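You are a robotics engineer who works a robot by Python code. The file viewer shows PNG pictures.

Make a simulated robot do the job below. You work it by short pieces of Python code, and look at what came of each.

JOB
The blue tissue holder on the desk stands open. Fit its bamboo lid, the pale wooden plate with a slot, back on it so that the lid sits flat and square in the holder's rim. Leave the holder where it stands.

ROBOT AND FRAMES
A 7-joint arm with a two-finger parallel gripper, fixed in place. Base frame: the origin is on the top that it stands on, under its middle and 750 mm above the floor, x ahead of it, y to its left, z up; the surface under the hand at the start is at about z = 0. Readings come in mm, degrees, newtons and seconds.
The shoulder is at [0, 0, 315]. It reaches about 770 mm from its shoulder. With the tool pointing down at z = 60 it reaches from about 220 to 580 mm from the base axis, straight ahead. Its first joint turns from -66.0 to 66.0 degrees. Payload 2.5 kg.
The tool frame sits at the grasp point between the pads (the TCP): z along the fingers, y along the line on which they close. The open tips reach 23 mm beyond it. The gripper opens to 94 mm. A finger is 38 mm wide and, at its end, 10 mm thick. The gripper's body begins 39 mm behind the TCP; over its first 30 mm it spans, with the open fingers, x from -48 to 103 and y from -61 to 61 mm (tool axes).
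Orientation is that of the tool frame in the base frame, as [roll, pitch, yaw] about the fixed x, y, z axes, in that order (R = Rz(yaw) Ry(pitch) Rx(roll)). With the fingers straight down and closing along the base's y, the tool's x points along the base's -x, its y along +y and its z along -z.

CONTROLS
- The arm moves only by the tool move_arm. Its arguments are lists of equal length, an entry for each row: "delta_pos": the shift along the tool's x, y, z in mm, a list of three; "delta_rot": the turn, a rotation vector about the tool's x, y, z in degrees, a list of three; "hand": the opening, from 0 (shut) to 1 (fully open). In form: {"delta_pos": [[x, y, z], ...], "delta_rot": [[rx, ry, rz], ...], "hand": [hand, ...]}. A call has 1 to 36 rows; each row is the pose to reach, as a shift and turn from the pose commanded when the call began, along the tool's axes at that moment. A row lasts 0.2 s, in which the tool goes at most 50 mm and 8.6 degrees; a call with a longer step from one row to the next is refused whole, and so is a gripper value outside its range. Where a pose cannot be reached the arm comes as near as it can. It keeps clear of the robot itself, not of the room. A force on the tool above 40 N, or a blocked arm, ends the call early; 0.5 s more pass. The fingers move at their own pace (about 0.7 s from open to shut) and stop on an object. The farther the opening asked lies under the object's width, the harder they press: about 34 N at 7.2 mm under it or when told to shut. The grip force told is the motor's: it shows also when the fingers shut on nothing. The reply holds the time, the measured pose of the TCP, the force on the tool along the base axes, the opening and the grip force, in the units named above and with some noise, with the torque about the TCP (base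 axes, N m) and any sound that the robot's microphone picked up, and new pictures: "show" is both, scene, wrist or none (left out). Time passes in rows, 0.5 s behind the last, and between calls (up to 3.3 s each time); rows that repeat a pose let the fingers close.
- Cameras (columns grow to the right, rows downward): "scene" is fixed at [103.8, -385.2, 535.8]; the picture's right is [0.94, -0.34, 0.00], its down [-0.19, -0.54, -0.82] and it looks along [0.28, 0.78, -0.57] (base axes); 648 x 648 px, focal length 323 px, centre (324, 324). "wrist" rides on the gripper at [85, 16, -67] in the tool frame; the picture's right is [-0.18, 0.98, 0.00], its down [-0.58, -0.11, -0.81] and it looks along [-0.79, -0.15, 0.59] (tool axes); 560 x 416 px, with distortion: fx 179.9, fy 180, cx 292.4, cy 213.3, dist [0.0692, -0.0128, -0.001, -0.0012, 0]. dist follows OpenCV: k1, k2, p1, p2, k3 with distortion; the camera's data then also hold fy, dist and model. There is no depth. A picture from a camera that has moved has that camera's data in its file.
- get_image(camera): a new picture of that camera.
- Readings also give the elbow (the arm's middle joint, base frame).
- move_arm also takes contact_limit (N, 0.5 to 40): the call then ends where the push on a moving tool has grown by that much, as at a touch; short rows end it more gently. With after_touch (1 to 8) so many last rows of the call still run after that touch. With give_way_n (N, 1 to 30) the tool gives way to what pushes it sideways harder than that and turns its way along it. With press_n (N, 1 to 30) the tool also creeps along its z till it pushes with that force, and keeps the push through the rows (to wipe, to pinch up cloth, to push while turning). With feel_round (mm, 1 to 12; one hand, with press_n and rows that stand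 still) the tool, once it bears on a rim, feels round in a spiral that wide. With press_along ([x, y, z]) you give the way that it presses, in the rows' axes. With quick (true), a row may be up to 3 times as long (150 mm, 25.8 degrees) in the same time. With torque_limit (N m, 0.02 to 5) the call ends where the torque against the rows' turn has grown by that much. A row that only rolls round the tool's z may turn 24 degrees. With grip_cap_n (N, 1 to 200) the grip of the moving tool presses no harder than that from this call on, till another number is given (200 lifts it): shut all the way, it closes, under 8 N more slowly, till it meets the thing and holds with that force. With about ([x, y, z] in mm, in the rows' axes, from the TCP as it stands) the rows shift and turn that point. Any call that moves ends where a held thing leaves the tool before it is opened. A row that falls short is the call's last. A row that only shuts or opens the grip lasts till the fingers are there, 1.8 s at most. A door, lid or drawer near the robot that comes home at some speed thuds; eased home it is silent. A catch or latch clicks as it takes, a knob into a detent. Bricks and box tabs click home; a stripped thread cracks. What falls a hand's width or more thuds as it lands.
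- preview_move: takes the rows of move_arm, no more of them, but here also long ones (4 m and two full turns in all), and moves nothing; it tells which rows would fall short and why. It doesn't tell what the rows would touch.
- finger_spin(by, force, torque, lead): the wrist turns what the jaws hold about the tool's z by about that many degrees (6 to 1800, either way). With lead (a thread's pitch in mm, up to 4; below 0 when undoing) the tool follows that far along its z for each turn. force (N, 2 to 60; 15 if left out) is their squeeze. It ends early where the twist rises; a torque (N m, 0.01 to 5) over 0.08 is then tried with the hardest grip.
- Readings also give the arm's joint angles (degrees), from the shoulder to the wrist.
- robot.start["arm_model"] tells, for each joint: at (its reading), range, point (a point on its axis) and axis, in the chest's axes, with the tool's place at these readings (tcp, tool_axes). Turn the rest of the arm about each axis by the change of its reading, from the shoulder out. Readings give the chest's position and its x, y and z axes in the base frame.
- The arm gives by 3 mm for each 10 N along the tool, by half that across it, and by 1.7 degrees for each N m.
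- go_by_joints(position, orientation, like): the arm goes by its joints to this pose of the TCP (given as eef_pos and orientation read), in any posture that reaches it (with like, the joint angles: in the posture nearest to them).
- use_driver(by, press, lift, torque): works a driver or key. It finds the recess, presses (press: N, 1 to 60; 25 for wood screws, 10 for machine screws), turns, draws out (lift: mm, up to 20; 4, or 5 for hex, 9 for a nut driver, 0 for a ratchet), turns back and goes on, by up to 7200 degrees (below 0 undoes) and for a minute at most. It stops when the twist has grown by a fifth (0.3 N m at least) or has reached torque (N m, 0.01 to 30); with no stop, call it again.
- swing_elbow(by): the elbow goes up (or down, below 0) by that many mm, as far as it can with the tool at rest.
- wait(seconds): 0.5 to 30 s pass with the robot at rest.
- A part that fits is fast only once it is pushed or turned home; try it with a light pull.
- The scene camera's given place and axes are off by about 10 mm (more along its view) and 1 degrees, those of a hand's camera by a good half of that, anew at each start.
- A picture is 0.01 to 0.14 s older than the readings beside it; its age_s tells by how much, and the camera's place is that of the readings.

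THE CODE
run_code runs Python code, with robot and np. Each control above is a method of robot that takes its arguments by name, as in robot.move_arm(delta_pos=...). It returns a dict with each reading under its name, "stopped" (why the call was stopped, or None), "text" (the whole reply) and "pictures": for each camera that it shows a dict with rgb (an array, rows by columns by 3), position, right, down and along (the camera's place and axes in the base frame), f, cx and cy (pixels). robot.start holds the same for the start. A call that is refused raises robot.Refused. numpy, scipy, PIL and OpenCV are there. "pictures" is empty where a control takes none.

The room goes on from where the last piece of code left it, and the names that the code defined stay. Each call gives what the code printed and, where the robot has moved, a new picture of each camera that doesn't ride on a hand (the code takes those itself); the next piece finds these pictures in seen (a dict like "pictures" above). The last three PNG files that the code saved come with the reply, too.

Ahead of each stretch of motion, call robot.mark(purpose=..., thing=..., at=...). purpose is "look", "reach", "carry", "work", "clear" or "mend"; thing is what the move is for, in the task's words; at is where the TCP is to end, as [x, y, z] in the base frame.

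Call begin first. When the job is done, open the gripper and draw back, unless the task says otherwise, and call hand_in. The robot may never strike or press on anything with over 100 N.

Request:
begin()

```text
The code runs in /workdir/runs/start0.
clock: 0.0
eef_pos: [250.8, 238.3, 352.5]
orientation: [180.0, 0.0, -180.0]
contact_force: [0.1, 0.4, 0.0]
wrist_torque: [-0.03, 0.0, -0.04]
width: 94.2
gripper_force: 0.1
joint angles: [-43.9, 6.0, -0.5, 106.1, 0.1, 67.9, 43.4]
elbow: [43.2, 40.3, 611.6]
chest position: [-0.8, -0.5, 316.2]
chest axes: [[1.0, -0.0002, 0.0], [0.0002, 1.0, 0.0], [0.0, 0.0, 1.0]]
at 0 s; pictures: scene
```

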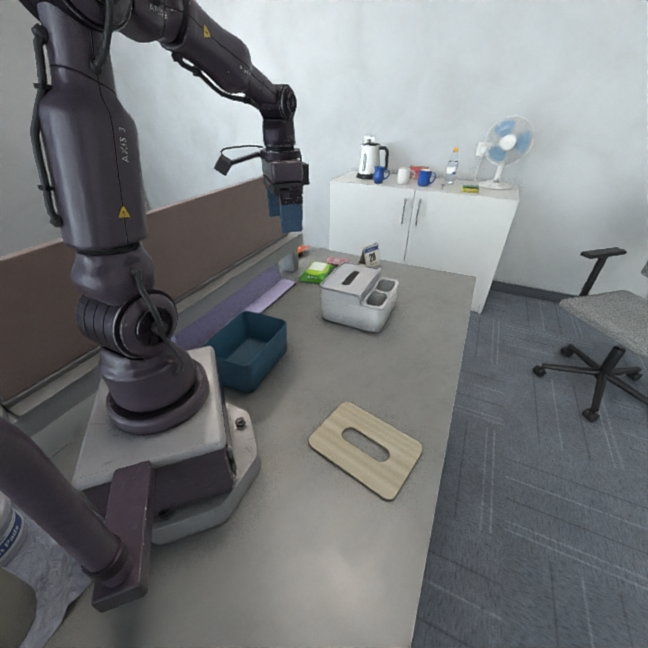

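```python
import numpy as np, cv2
from PIL import Image
print(robot.start.keys())
s=robot.get_image(camera="scene"); w=robot.get_image(camera="wrist")
S=s['pictures']['scene']; W=w['pictures']['wrist']
for P in (S,W): print({k:v for k,v in P.items() if k!='rgb'})
Image.fromarray(S['rgb']).crop((180,260,460,520)).resize((1120,1040),Image.BICUBIC).save('s.png')
Image.fromarray(W['rgb']).resize((1120,832),Image.BICUBIC).save('w.png')
print(robot.start['arm_model'])
```

```text
dict_keys(['stopped', 'text', 'clock', 'eef_pos', 'orientation', 'contact_force', 'wrist_torque', 'width', 'gripper_force', 'joint angles', 'elbow', 'chest position', 'chest axes', 'pictures', 'arm_model'])
{'position': array([ 103.8, -385.2,  535.8]), 'right': array([ 0.9418, -0.3363,  0.    ]), 'down': array([-0.191, -0.535, -0.823]), 'along': array([ 0.2768,  0.7751, -0.568 ]), 'f': 322.6, 'cx': 324.0, 'cy': 324.0, 'age_s': 0.046}
{'position': array([166.7, 254.7, 419.8]), 'right': array([ 1.832e-01,  9.831e-01, -2.000e-04]), 'down': array([ 0.5816, -0.1082,  0.8063]), 'along': array([ 0.7926, -0.1478, -0.5915]), 'f': 179.9, 'cx': 292.4, 'cy': 213.3, 'fy': 180.0, 'dist': array([ 0.0692, -0.0128, -0.001 , -0.0012,  0.    ]), 'model': 'radial', 'age_s': 0.028}
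{'at': [-43.92, 5.95, -0.49, 106.1, 0.05, 67.94, 43.43], 'range': [[-64.0, 64.0], [-84.0, 118.0], [-147.0, 147.0], [2.0, 147.0], [-164.0, 164.0], [-115.0, 115.0], [-172.0, 172.0]], 'point': [[0.0, 0.0, -115.0], [0.0, 0.0, 0.0], [6.7, 6.5, 89.5], [42.2, 40.3, 295.6], [114.2, 108.5, 284.9], [251.6, 238.5, 208.3], [251.6, 238.5, 144.3]], 'axis': [[0.0, 0.0, -1.0], [-0.6937, 0.7203, 0.0], [0.0747, 0.0719, 0.9946], [-0.6876, 0.7261, -0.0009], [0.6732, 0.637, -0.3754], [-0.6873, 0.7263, 0.0], [0.0001, 0.0001, -1.0]], 'slides': [False, False, False, False, False, False, False], 'tcp': [251.6, 238.5, 37.3], 'tool_axes': [[-1.0, 0.0002, -0.0001], [0.0002, 1.0, 0.0001], [0.0001, 0.0001, -1.0]]}
at 0 s; pictures: s.png, w.png
```

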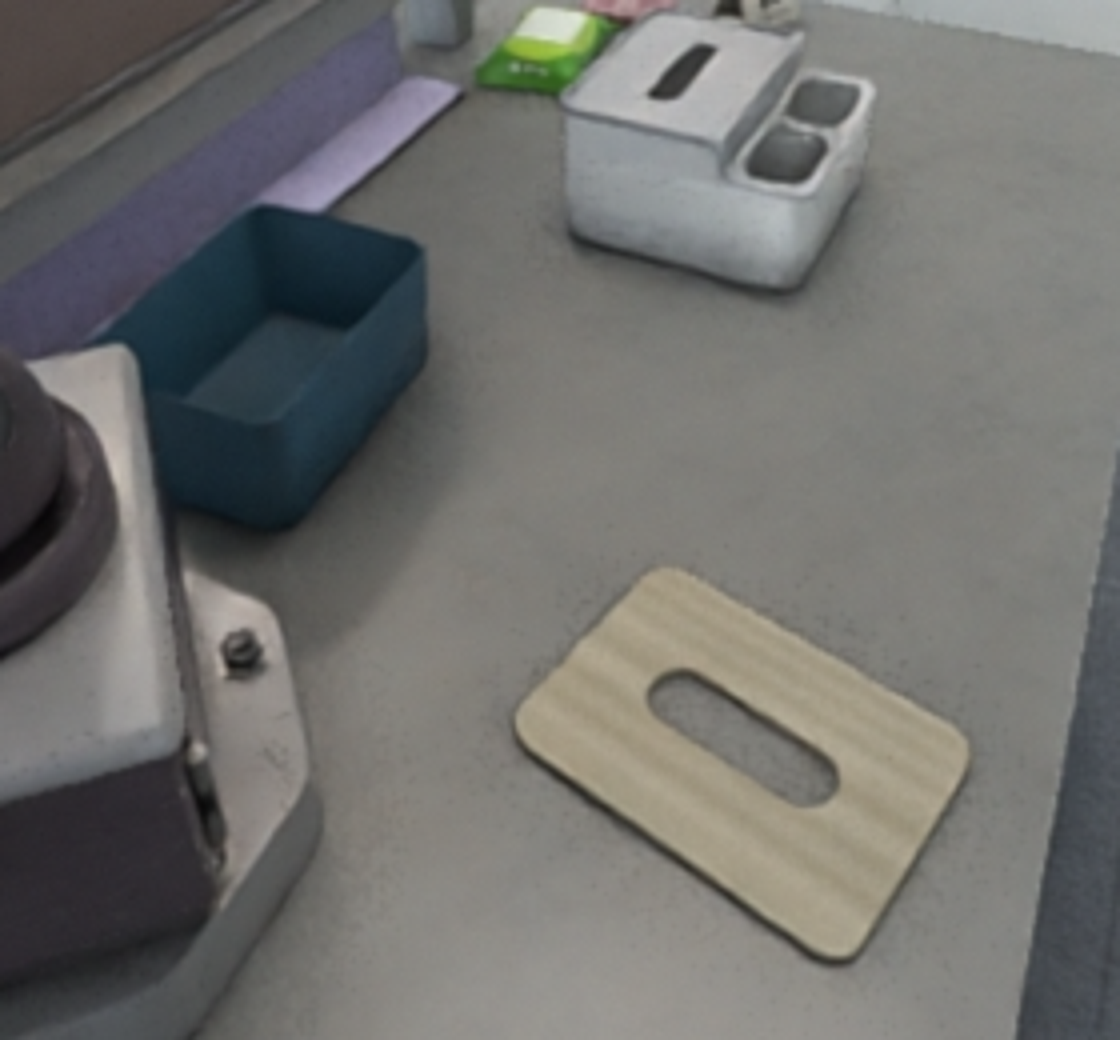

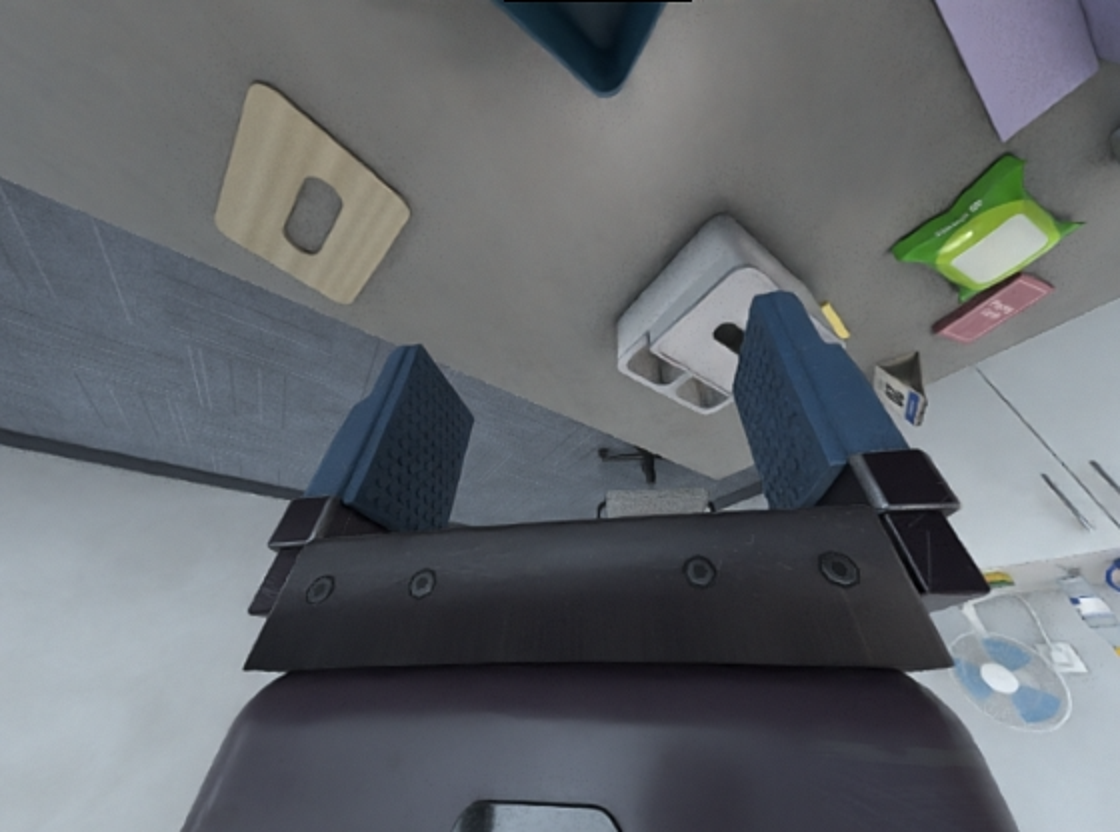

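```python
def ray(P,uv):
    uv=np.atleast_2d(np.array(uv,float))
    if 'dist' in P:
        K=np.array([[P['f'],0,P['cx']],[0,P['fy'],P['cy']],[0,0,1]])
        n=cv2.undistortPointsIter(uv.reshape(-1,1,2),K,np.array(P['dist']),None,None,(3,100,1e-9)).reshape(-1,2)
    else: n=(uv-[P['cx'],P['cy']])/P['f']
    return n[:,:1]*P['right']+n[:,1:]*P['down']+P['along']
def bp(P,uv,z):
    d=ray(P,uv); t=(z-P['position'][2])/d[:,2]
    return P['position']+d*t[:,None]
def proj(P,X):
    X=np.atleast_2d(X)-P['position']
    c=np.stack([X@P['right'],X@P['down'],X@P['along']],1)
    x=c[:,0]/c[:,2]; y=c[:,1]/c[:,2]
    if 'dist' in P:
        k1,k2,p1,p2,k3=P['dist']; r2=x*x+y*y; g=1+k1*r2+k2*r2**2+k3*r2**3
        x,y=x*g+2*p1*x*y+p2*(r2+2*x*x), y*g+p1*(r2+2*y*y)+2*p2*x*y
    return np.stack([x*P['f']+P['cx'],y*P.get('fy',P['f'])+P['cy']],1)
def ortho(P,x0,x1,y0,y1,z,s=3):
    xs=np.arange(x0,x1,1/s); ys=np.arange(y1,y0,-1/s)
    X,Y=np.meshgrid(xs,ys); uv=proj(P,np.stack([X.ravel(),Y.ravel(),np.full(X.size,z)],1)).astype(np.float32)
    return cv2.remap(P['rgb'],uv[:,0].reshape(X.shape),uv[:,1].reshape(X.shape),cv2.INTER_CUBIC)
def avg(cam,n=8):
    L=[robot.get_image(camera=cam)['pictures'][cam] for _ in range(n)]
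    P=dict(L[0]); P['rgb']=np.mean([l['rgb'] for l in L],0).round().astype(np.uint8)
    for k in ('position','right','down','along'): P[k]=np.mean([l[k] for l in L],0)
    return P
S0=avg('scene'); W0=avg('wrist')
np.set_printoptions(precision=1,suppress=True)
c=lambda p:np.array(p)/4+[180,260]
print('lid scene',bp(S0,c([[660,555],[985,742],[845,975],[500,725]]),4))
print('slot',bp(S0,c([[655,685],[832,795]]),4))
print('lid wrist',bp(W0,np.array([[253,72],[418,210],[348,311],[212,226]])/2,4))
print('holder bottom',bp(S0,c([[285,538],[432,365]]),0))
for z in (60,70,80,90): print(z,bp(S0,c([[255,200],[432,240],[280,430]]),z))
Image.fromarray(np.hstack([ortho(S0,200,430,-200,60,4,2.5),ortho(W0,200,430,-200,60,4,2.5)])).save('o.png')
Image.fromarray(S0['rgb']).crop((195,300,300,400)).resize((1050,1000),Image.BICUBIC).point(lambda v:min(255,v*2)).save('s.png')
Image.fromarray(W0['rgb']).crop((235,0,345,60)).resize((1100,600),Image.BICUBIC).point(lambda v:min(255,v*2)).save('w.png')
```

```text
lid scene [[ 309.8   55.9    4. ]
 [ 408.7 -102.3    4. ]
 [ 293.8 -174.4    4. ]
 [ 197.   -16.9    4. ]]
slot [[ 275.   -20.8    4. ]
 [ 327.7 -102.4    4. ]]
lid wrist [[ 200.3  -23.5    4. ]
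 [ 313.2   48.9    4. ]
 [ 411.6 -110.8    4. ]
 [ 295.2 -174.5    4. ]]
holder bottom [[120.  140.7   0. ]
 [234.5 259.8   0. ]]
60 [[149.2 403.2  60. ]
 [252.3 313.6  60. ]
 [128.3 161.5  60. ]]
70 [[148.3 386.6  70. ]
 [249.2 298.9  70. ]
 [127.8 150.   70. ]]
80 [[147.3 370.   80. ]
 [246.  284.3  80. ]
 [127.3 138.5  80. ]]
90 [[146.4 353.5  90. ]
 [242.9 269.6  90. ]
 [126.8 127.   90. ]]
at 0 s; pictures: o.png, s.png, w.png
```

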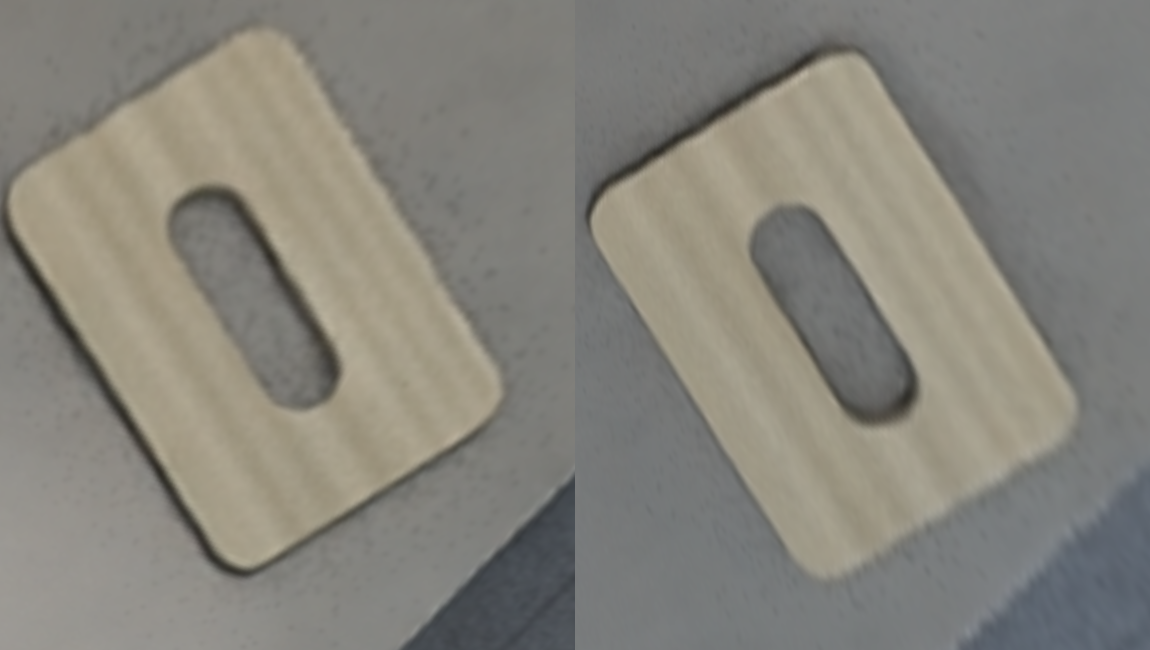

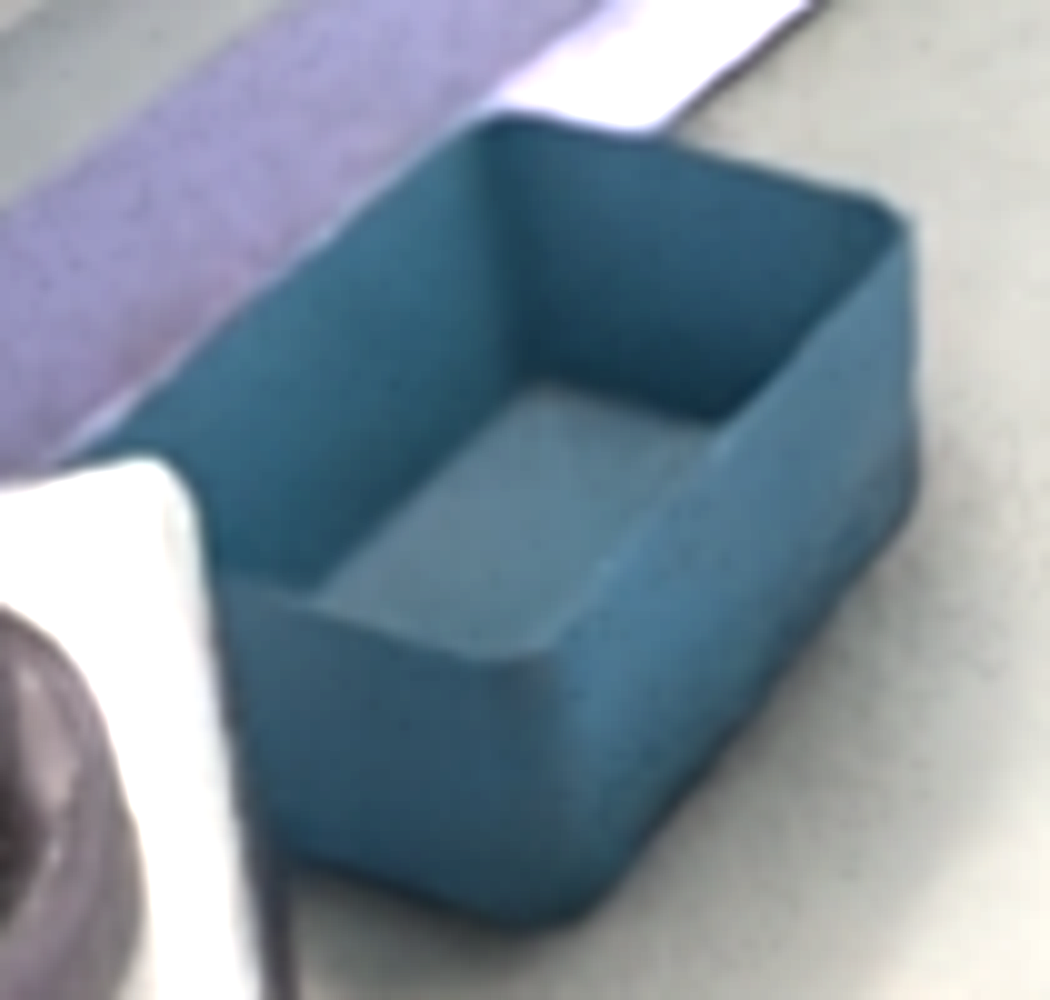

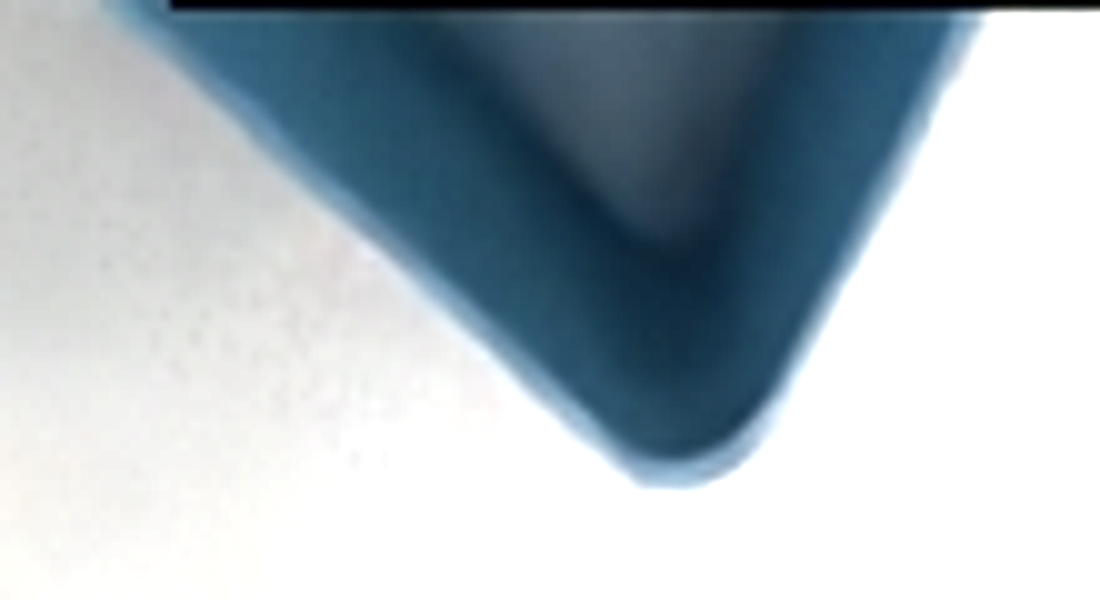

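```python
from scipy.spatial.transform import Rotation as Rot
def Rdown(a):
    a=np.radians(a); x=np.array([np.cos(a),np.sin(a),0]); z=np.array([0,0,-1.]); return np.stack([x,np.cross(z,x),z],1)
def Rof(r): return Rot.from_euler('xyz',r['orientation'],degrees=True).as_matrix()
r0=robot.get_image(camera='wrist'); print({k:v for k,v in r0.items() if k!='pictures'})
p0=np.array(robot.start['eef_pos']); R0=Rof(robot.start)
camt=R0.T@(W0['position']-p0); camR=R0.T@np.stack([W0['right'],W0['down'],W0['along']],1)
print(camt)
def simcam(p,R):
    P=dict(W0); P['position']=p+R@camt; M=R@camR; P['right'],P['down'],P['along']=M.T; return P
H=np.array([[127,138,80],[246,284,80],[147,370,80],[28,224,80.]])
L=np.array([[311,52,4],[410,-106,4],[294,-174,4],[199,-20,4.]])
ims=[]
for p,a in [((270,175,270),245),((275,160,250),260),((285,130,220),265),((339,-41,90),302)]:
    P=simcam(np.array(p,float),Rdown(a)); im=W0['rgb'].copy()
    cv2.polylines(im,[proj(P,H).astype(np.int32)],True,(255,0,0),1)
    if a>300: cv2.polylines(im,[proj(P,L).astype(np.int32)],True,(255,255,0),1)
    ims.append(im)
Image.fromarray(np.vstack([np.hstack(ims[:2]),np.hstack(ims[2:])])).save('o.png')
Image.fromarray(S0['rgb']).crop((205,130,325,250)).resize((960,960),Image.BICUBIC).point(lambda v:min(255,v*1.5)).save('s.png')
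```

```text
{'stopped': None, 'text': 'taken', 'taken': ''}
[ 84.1  16.4 -67.3]
at 0 s; pictures: o.png, s.png
```

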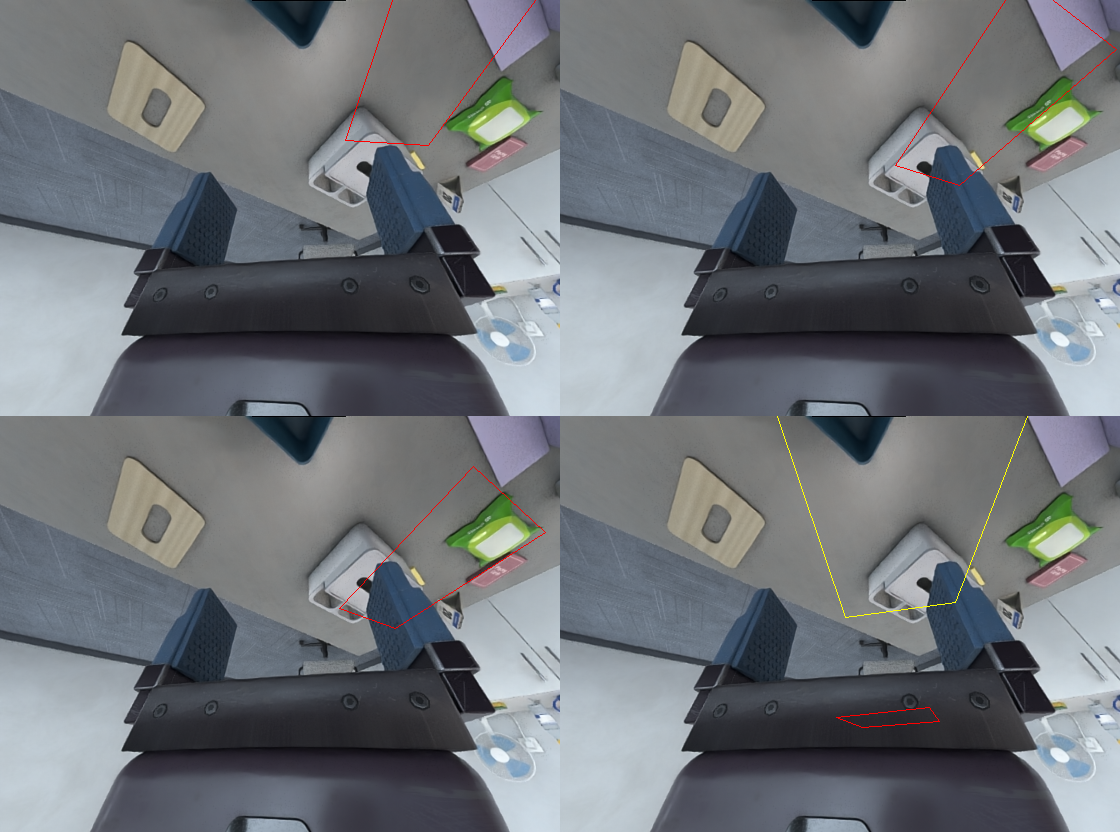

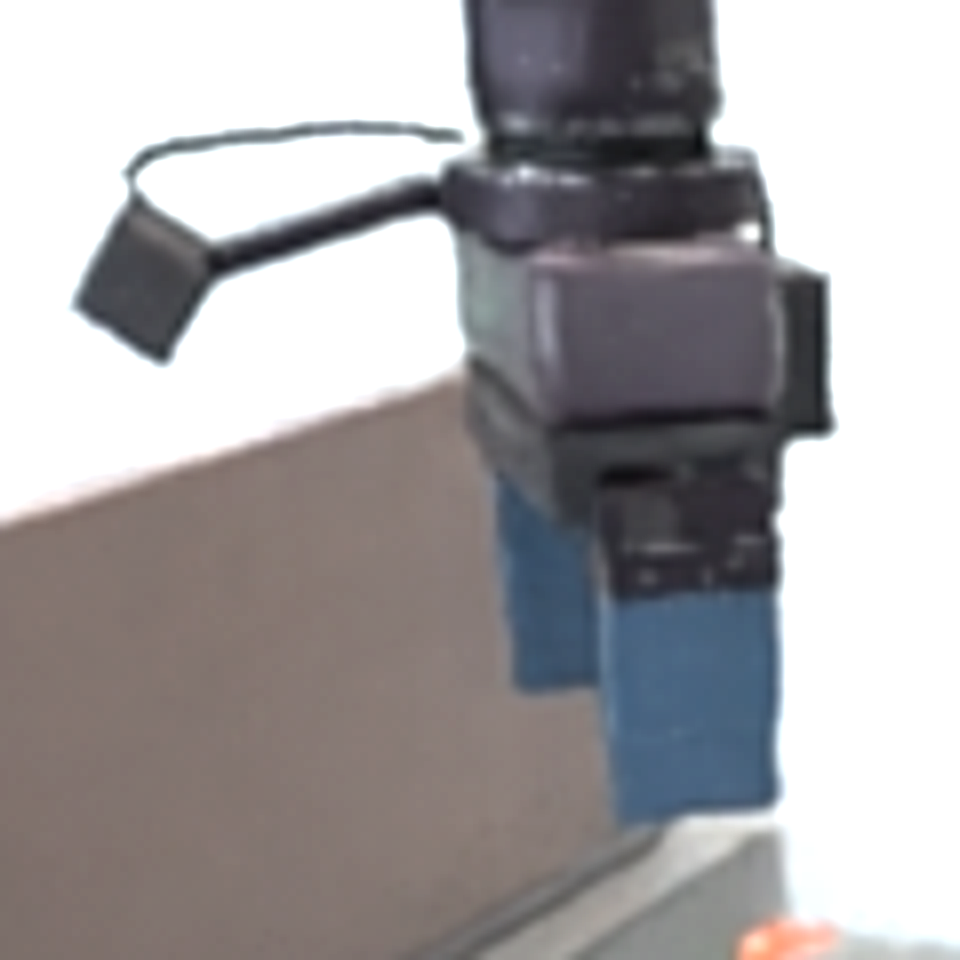

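```python
cmd={'p':np.array([250.8,238.2,352.8]),'R':Rdown(180)}
def rows(poses,base=None):
    b=base or cmd
    dp=[(b['R'].T@(np.array(p,float)-b['p'])).tolist() for p,R in poses]
    dr=[np.degrees(Rot.from_matrix(b['R'].T@R).as_rotvec()).tolist() for p,R in poses]
    return dp,dr
def prof(n):
    v=np.minimum(1,np.minimum(np.arange(1,n+1),np.arange(n,0,-1))/2.5); return np.cumsum(v)/v.sum()
def line(p,R,n,base=None):
    b=base or cmd; rv=Rot.from_matrix(b['R'].T@R).as_rotvec()
    return [(b['p']+(np.array(p,float)-b['p'])*t, b['R']@Rot.from_rotvec(rv*t).as_matrix()) for t in prof(n)]
def go(poses,hand,**kw):
    dp,dr=rows(poses)
    if np.isscalar(hand): hand=[hand]*len(dp)
    r=robot.move_arm(delta_pos=dp,delta_rot=dr,hand=[float(h) for h in hand],**kw)
    if r['stopped']: cmd.update(p=np.array(r['eef_pos'],float),R=Rof(r))
    else: cmd.update(p=np.array(poses[-1][0],float),R=poses[-1][1])
    print(r['text']); return r
ims=[]
for p,a in [((285,130,270),278),((280,145,280),280),((283,140,270),285),((339,-41,90),302)]:
    P=simcam(np.array(p,float),Rdown(a)); im=W0['rgb'].copy()
    cv2.polylines(im,[proj(P,H).astype(np.int32)],True,(255,0,0),1)
    ims.append(im)
Image.fromarray(np.vstack([np.hstack(ims[:2]),np.hstack(ims[2:])])).save('o.png')
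dp,dr=rows([((283,140,270),Rdown(282)),((339,-41,90),Rdown(302)),((339,-41,24),Rdown(302)),((330,0,130),Rdown(295)),((260,140,160),Rdown(260)),((170,227,140),Rdown(231)),((170,227,100),Rdown(231))])
print(robot.preview_move(delta_pos=dp,delta_rot=dr,hand=[0.7]*len(dp))['text'])
```

```text
every row is in reach
at 0 s; pictures: scene, o.png
```

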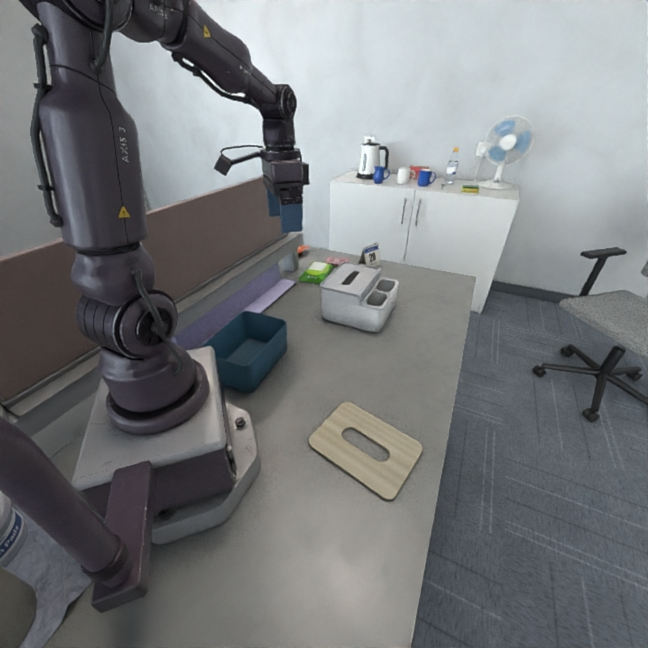

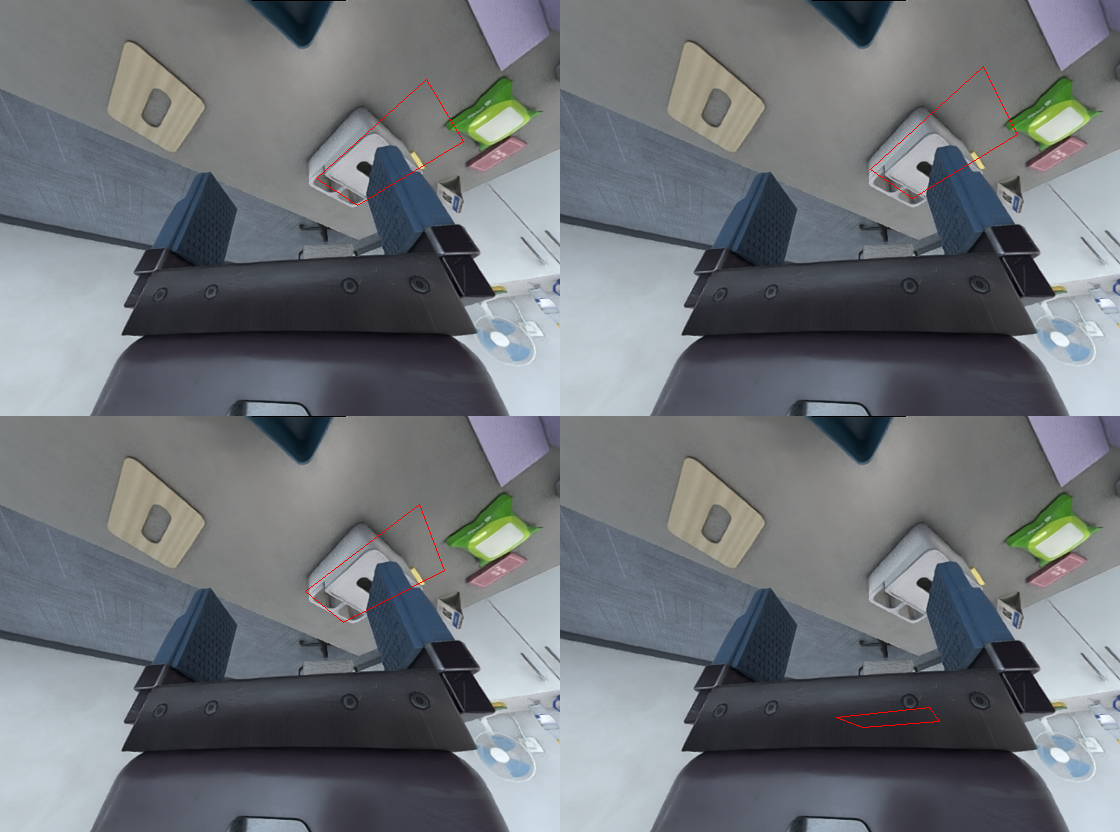

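```python
robot.mark(purpose="reach",thing="bamboo lid",at=[339,-41,24])
r1=go(line((275,160,275),Rdown(298),16),1.0)
W1=avg('wrist'); S1=avg('scene')
Image.fromarray(W1['rgb']).resize((1120,832),Image.BICUBIC).save('w.png')
Image.fromarray(ortho(W1,0,280,110,400,80,3.5)).point(lambda v:min(255,v*1.7)).save('o.png')
```

```text
clock: 3.7
eef_pos: [276.3, 159.7, 274.1]
orientation: [179.9, 0.2, -61.9]
contact_force: [-0.3, -0.1, -0.8]
wrist_torque: [0.01, -0.07, 0.0]
width: 94.2
gripper_force: 0.2
joint angles: [-27.6, 7.5, 2.6, 120.6, -0.2, 52.0, -87.9]
elbow: [57.0, 34.4, 609.1]
joints allow a turn about the tool's z of: [260.0, -80.0]
chest position: [-0.8, -0.5, 316.2]
chest axes: [[1.0, 0.0, 0.0], [0.0, 1.0, 0.0], [0.0, 0.0, 1.0]]
at 4 s; pictures: scene, w.png, o.png
```

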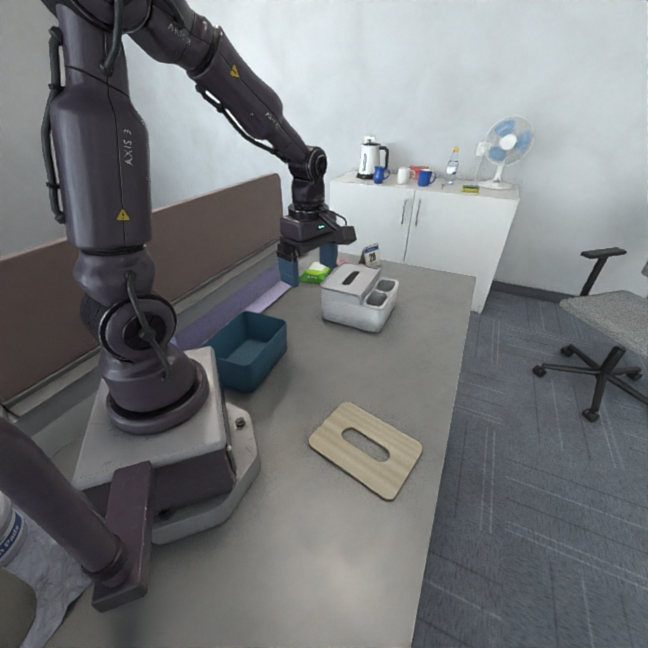

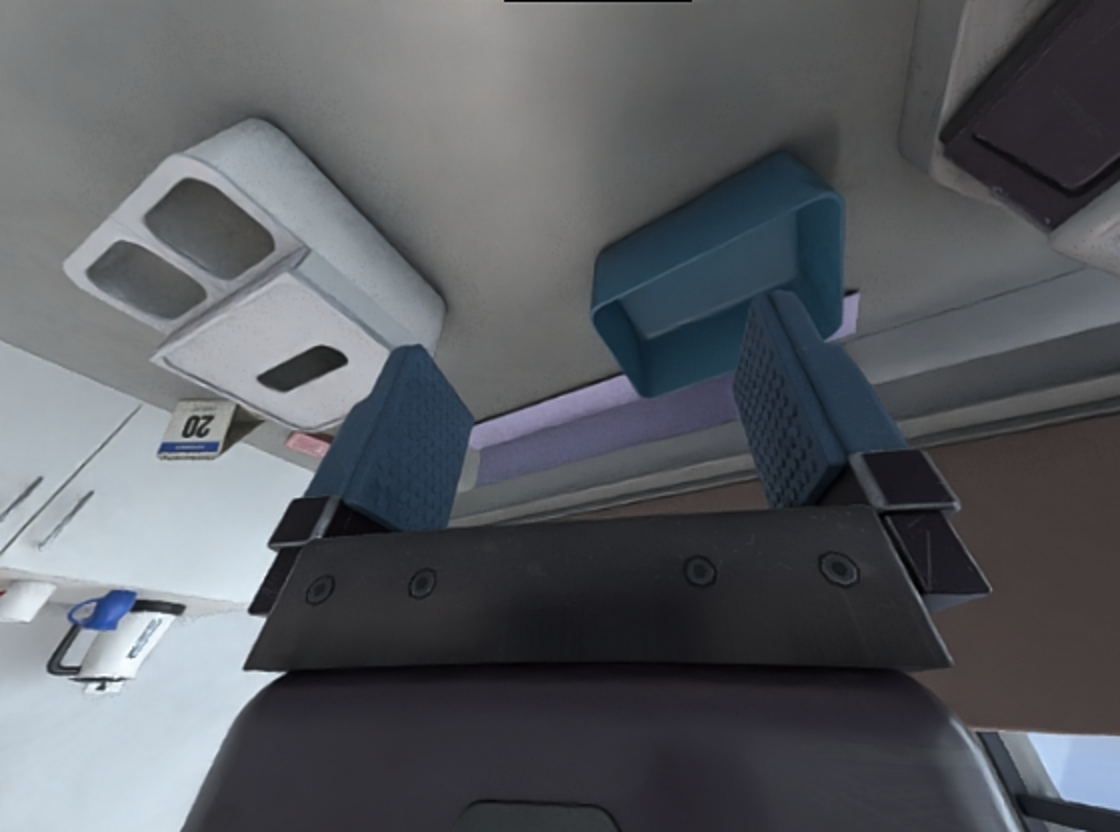

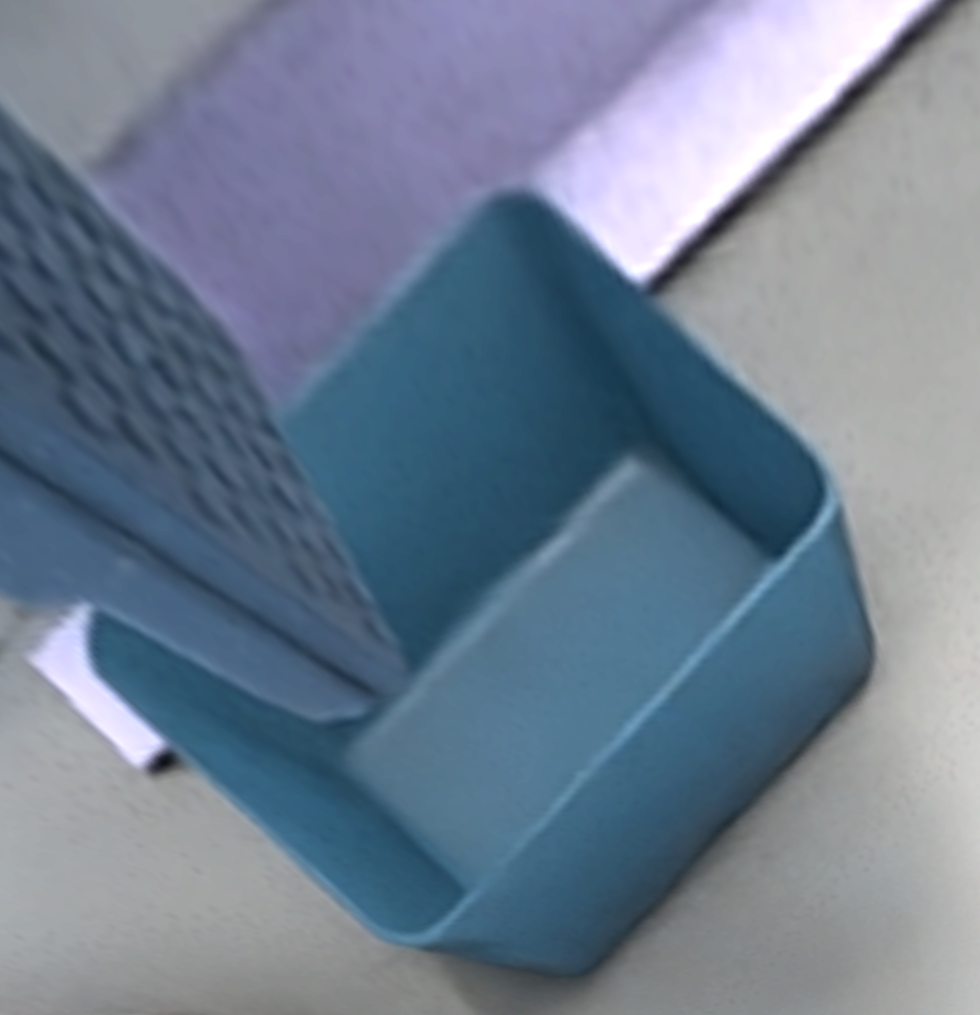

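```python
def rrect(cx,cy,ang,Lx,Ly,r,z,n=10,m=12):
    pts=[];nr=[]
    cs=[(Lx/2-r,Ly/2-r),(-Lx/2+r,Ly/2-r),(-Lx/2+r,-Ly/2+r),(Lx/2-r,-Ly/2+r)]
    for i,c in enumerate(cs):
        for t in np.linspace(0,90,n,endpoint=False):
            d=np.array([np.cos(np.radians(90*i+t)),np.sin(np.radians(90*i+t))]); pts.append(c+r*d); nr.append(d)
        d=np.array([np.cos(np.radians(90*i+90)),np.sin(np.radians(90*i+90))]); c2=np.array(cs[(i+1)%4])
        for t in np.linspace(0,1,m,endpoint=False): pts.append(np.array(c)*(1-t)+c2*t+r*d); nr.append(d)
    a=np.radians(ang); M=np.array([[np.cos(a),-np.sin(a)],[np.sin(a),np.cos(a)]])
    p=np.array(pts)@M.T+[cx,cy]
    return np.c_[p,np.full(len(p),z)],np.c_[np.array(nr)@M.T,np.zeros(len(p))]
def orthoR(P,c,ang,hx,hy,z,s=4,grid=None):
    u=np.arange(-hx,hx,1/s); v=np.arange(hy,-hy,-1/s); U,V=np.meshgrid(u,v); a=np.radians(ang)
    X=c[0]+U*np.cos(a)-V*np.sin(a); Y=c[1]+U*np.sin(a)+V*np.cos(a)
    uv=proj(P,np.stack([X.ravel(),Y.ravel(),np.full(X.size,z)],1)).astype(np.float32)
    return cv2.remap(P['rgb'],uv[:,0].reshape(X.shape),uv[:,1].reshape(X.shape),cv2.INTER_CUBIC)
def drawR(im,hx,hy,s,Lx,Ly,r,col=(255,0,0),off=(0,0)):
    p,_=rrect(off[0],off[1],0,Lx,Ly,r,0,6,25)
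    for q in p: cv2.circle(im,(int(round((q[0]+hx)*s)),int(round((hy-q[1])*s))),1,col,-1)
    return im
br=lambda im,g:np.clip(im.astype(float)*g,0,255).astype(np.uint8)
ims=[drawR(br(orthoR(P,(134,247),48,120,90,80,3),1.7),120,90,3,190,136,15) for P in (S0,W0,W1,S1)]
Image.fromarray(np.vstack([np.hstack(ims[:2]),np.hstack(ims[2:])])).save('o.png')
Image.fromarray(W1['rgb']).crop((285,65,440,210)).resize((1240,1160),Image.BICUBIC).point(lambda v:min(255,v*1.8)).save('w.png')
```

```text
at 4 s; pictures: o.png, w.png
```

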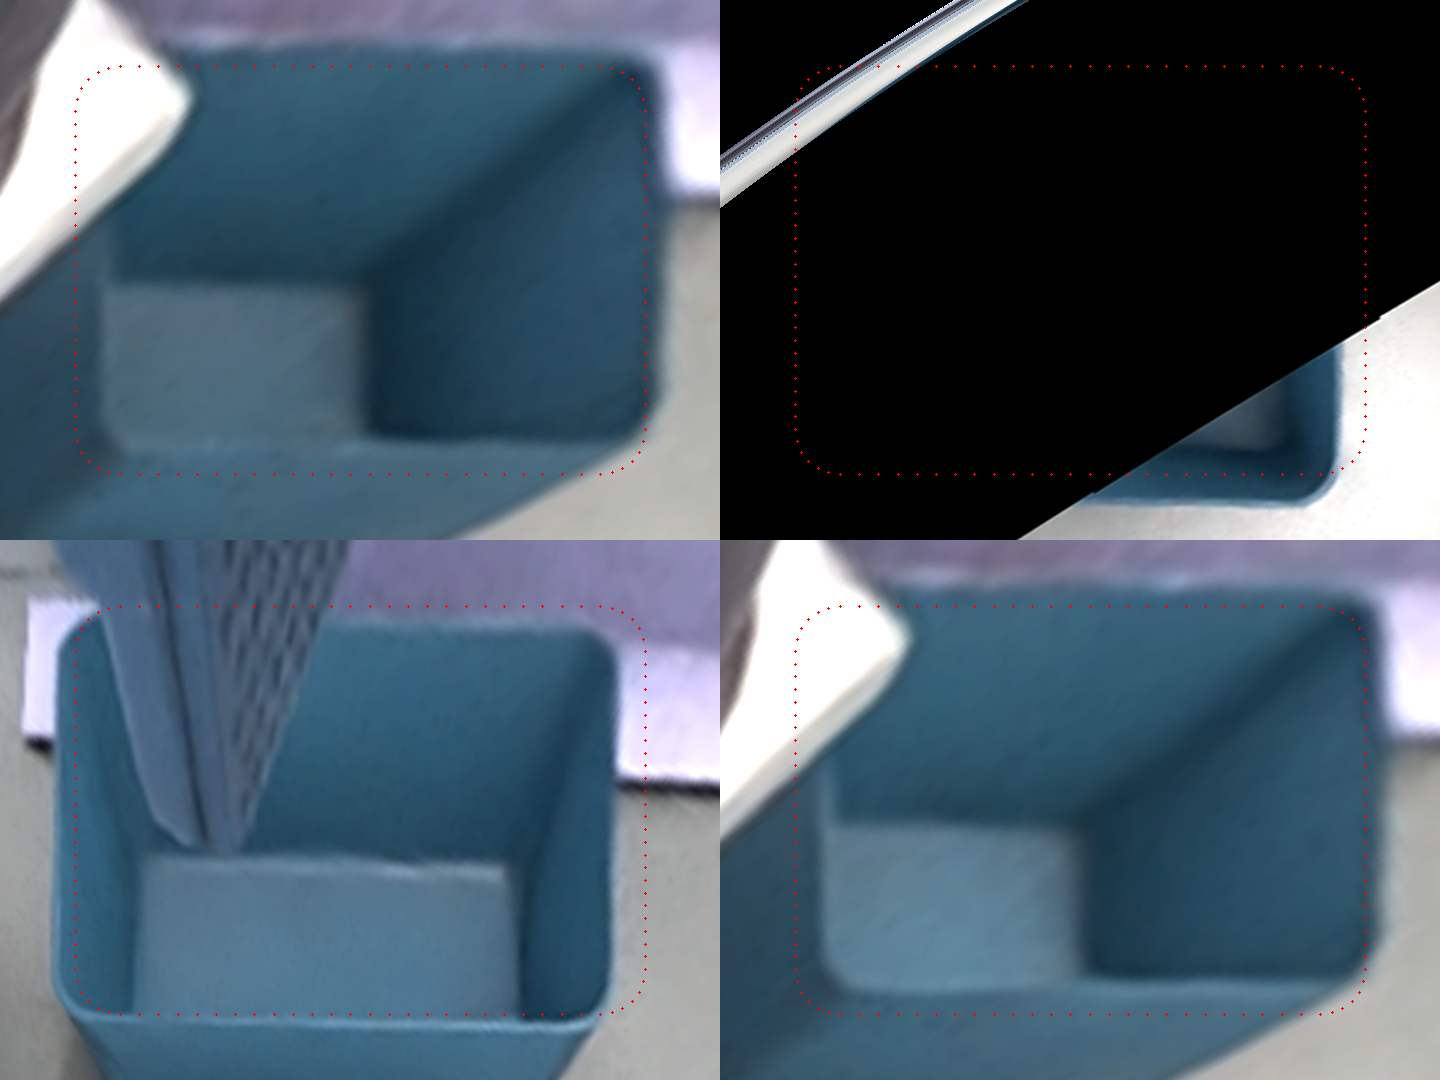

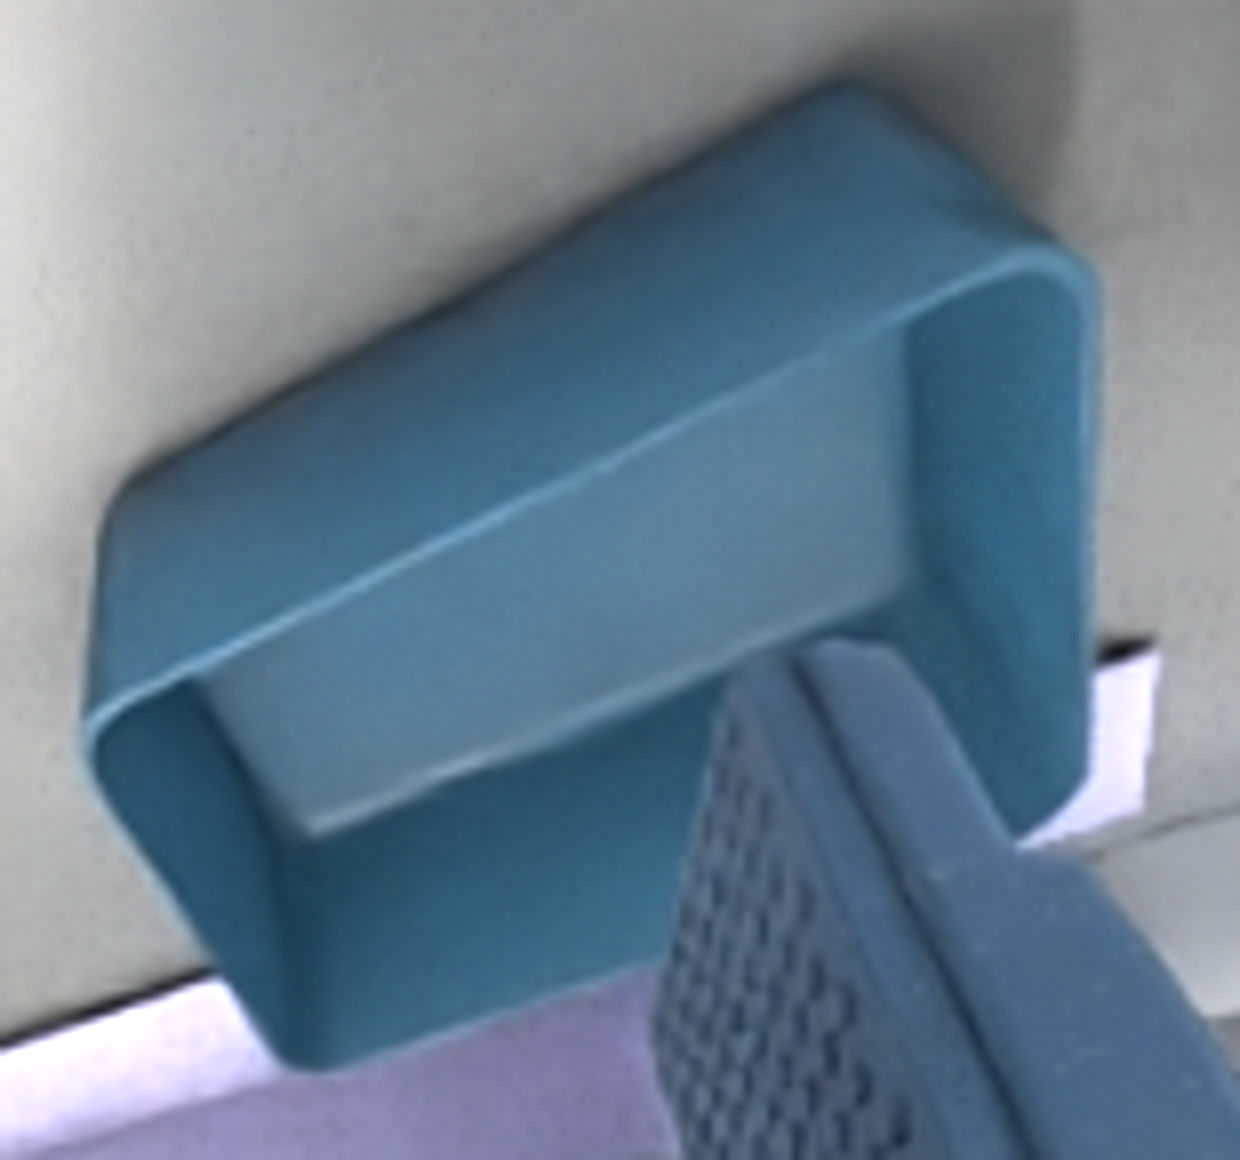

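```python
r2=go(line((339,-42,80),Rdown(302),10),np.linspace(0.97,72/94,10))
W2=avg('wrist'); S2=avg('scene')
Image.fromarray(W2['rgb']).resize((1120,832),Image.BICUBIC).save('w.png')
ims=[drawR(orthoR(P,(303,-63),122,120,90,4,3),120,90,3,186,132,15) for P in (S0,W0,W2,S2)]
Image.fromarray(np.vstack([np.hstack(ims[:2]),np.hstack(ims[2:])])).save('o.png')
```

```text
clock: 6.4
eef_pos: [340.0, -42.8, 78.8]
orientation: [-179.9, 0.0, -57.8]
contact_force: [0.0, 0.0, -0.5]
wrist_torque: [0.04, 0.0, 0.03]
width: 71.2
gripper_force: 0.2
joint angles: [6.0, 40.9, -1.3, 119.8, 2.9, 19.2, -131.9]
elbow: [215.8, -23.4, 523.4]
joints allow a turn about the tool's z of: [360.0, -100.0]
chest position: [-0.8, -0.5, 316.2]
chest axes: [[1.0, 0.0, 0.0], [0.0, 1.0, 0.0], [0.0, 0.0, 1.0]]
at 6 s; pictures: scene, w.png, o.png
```

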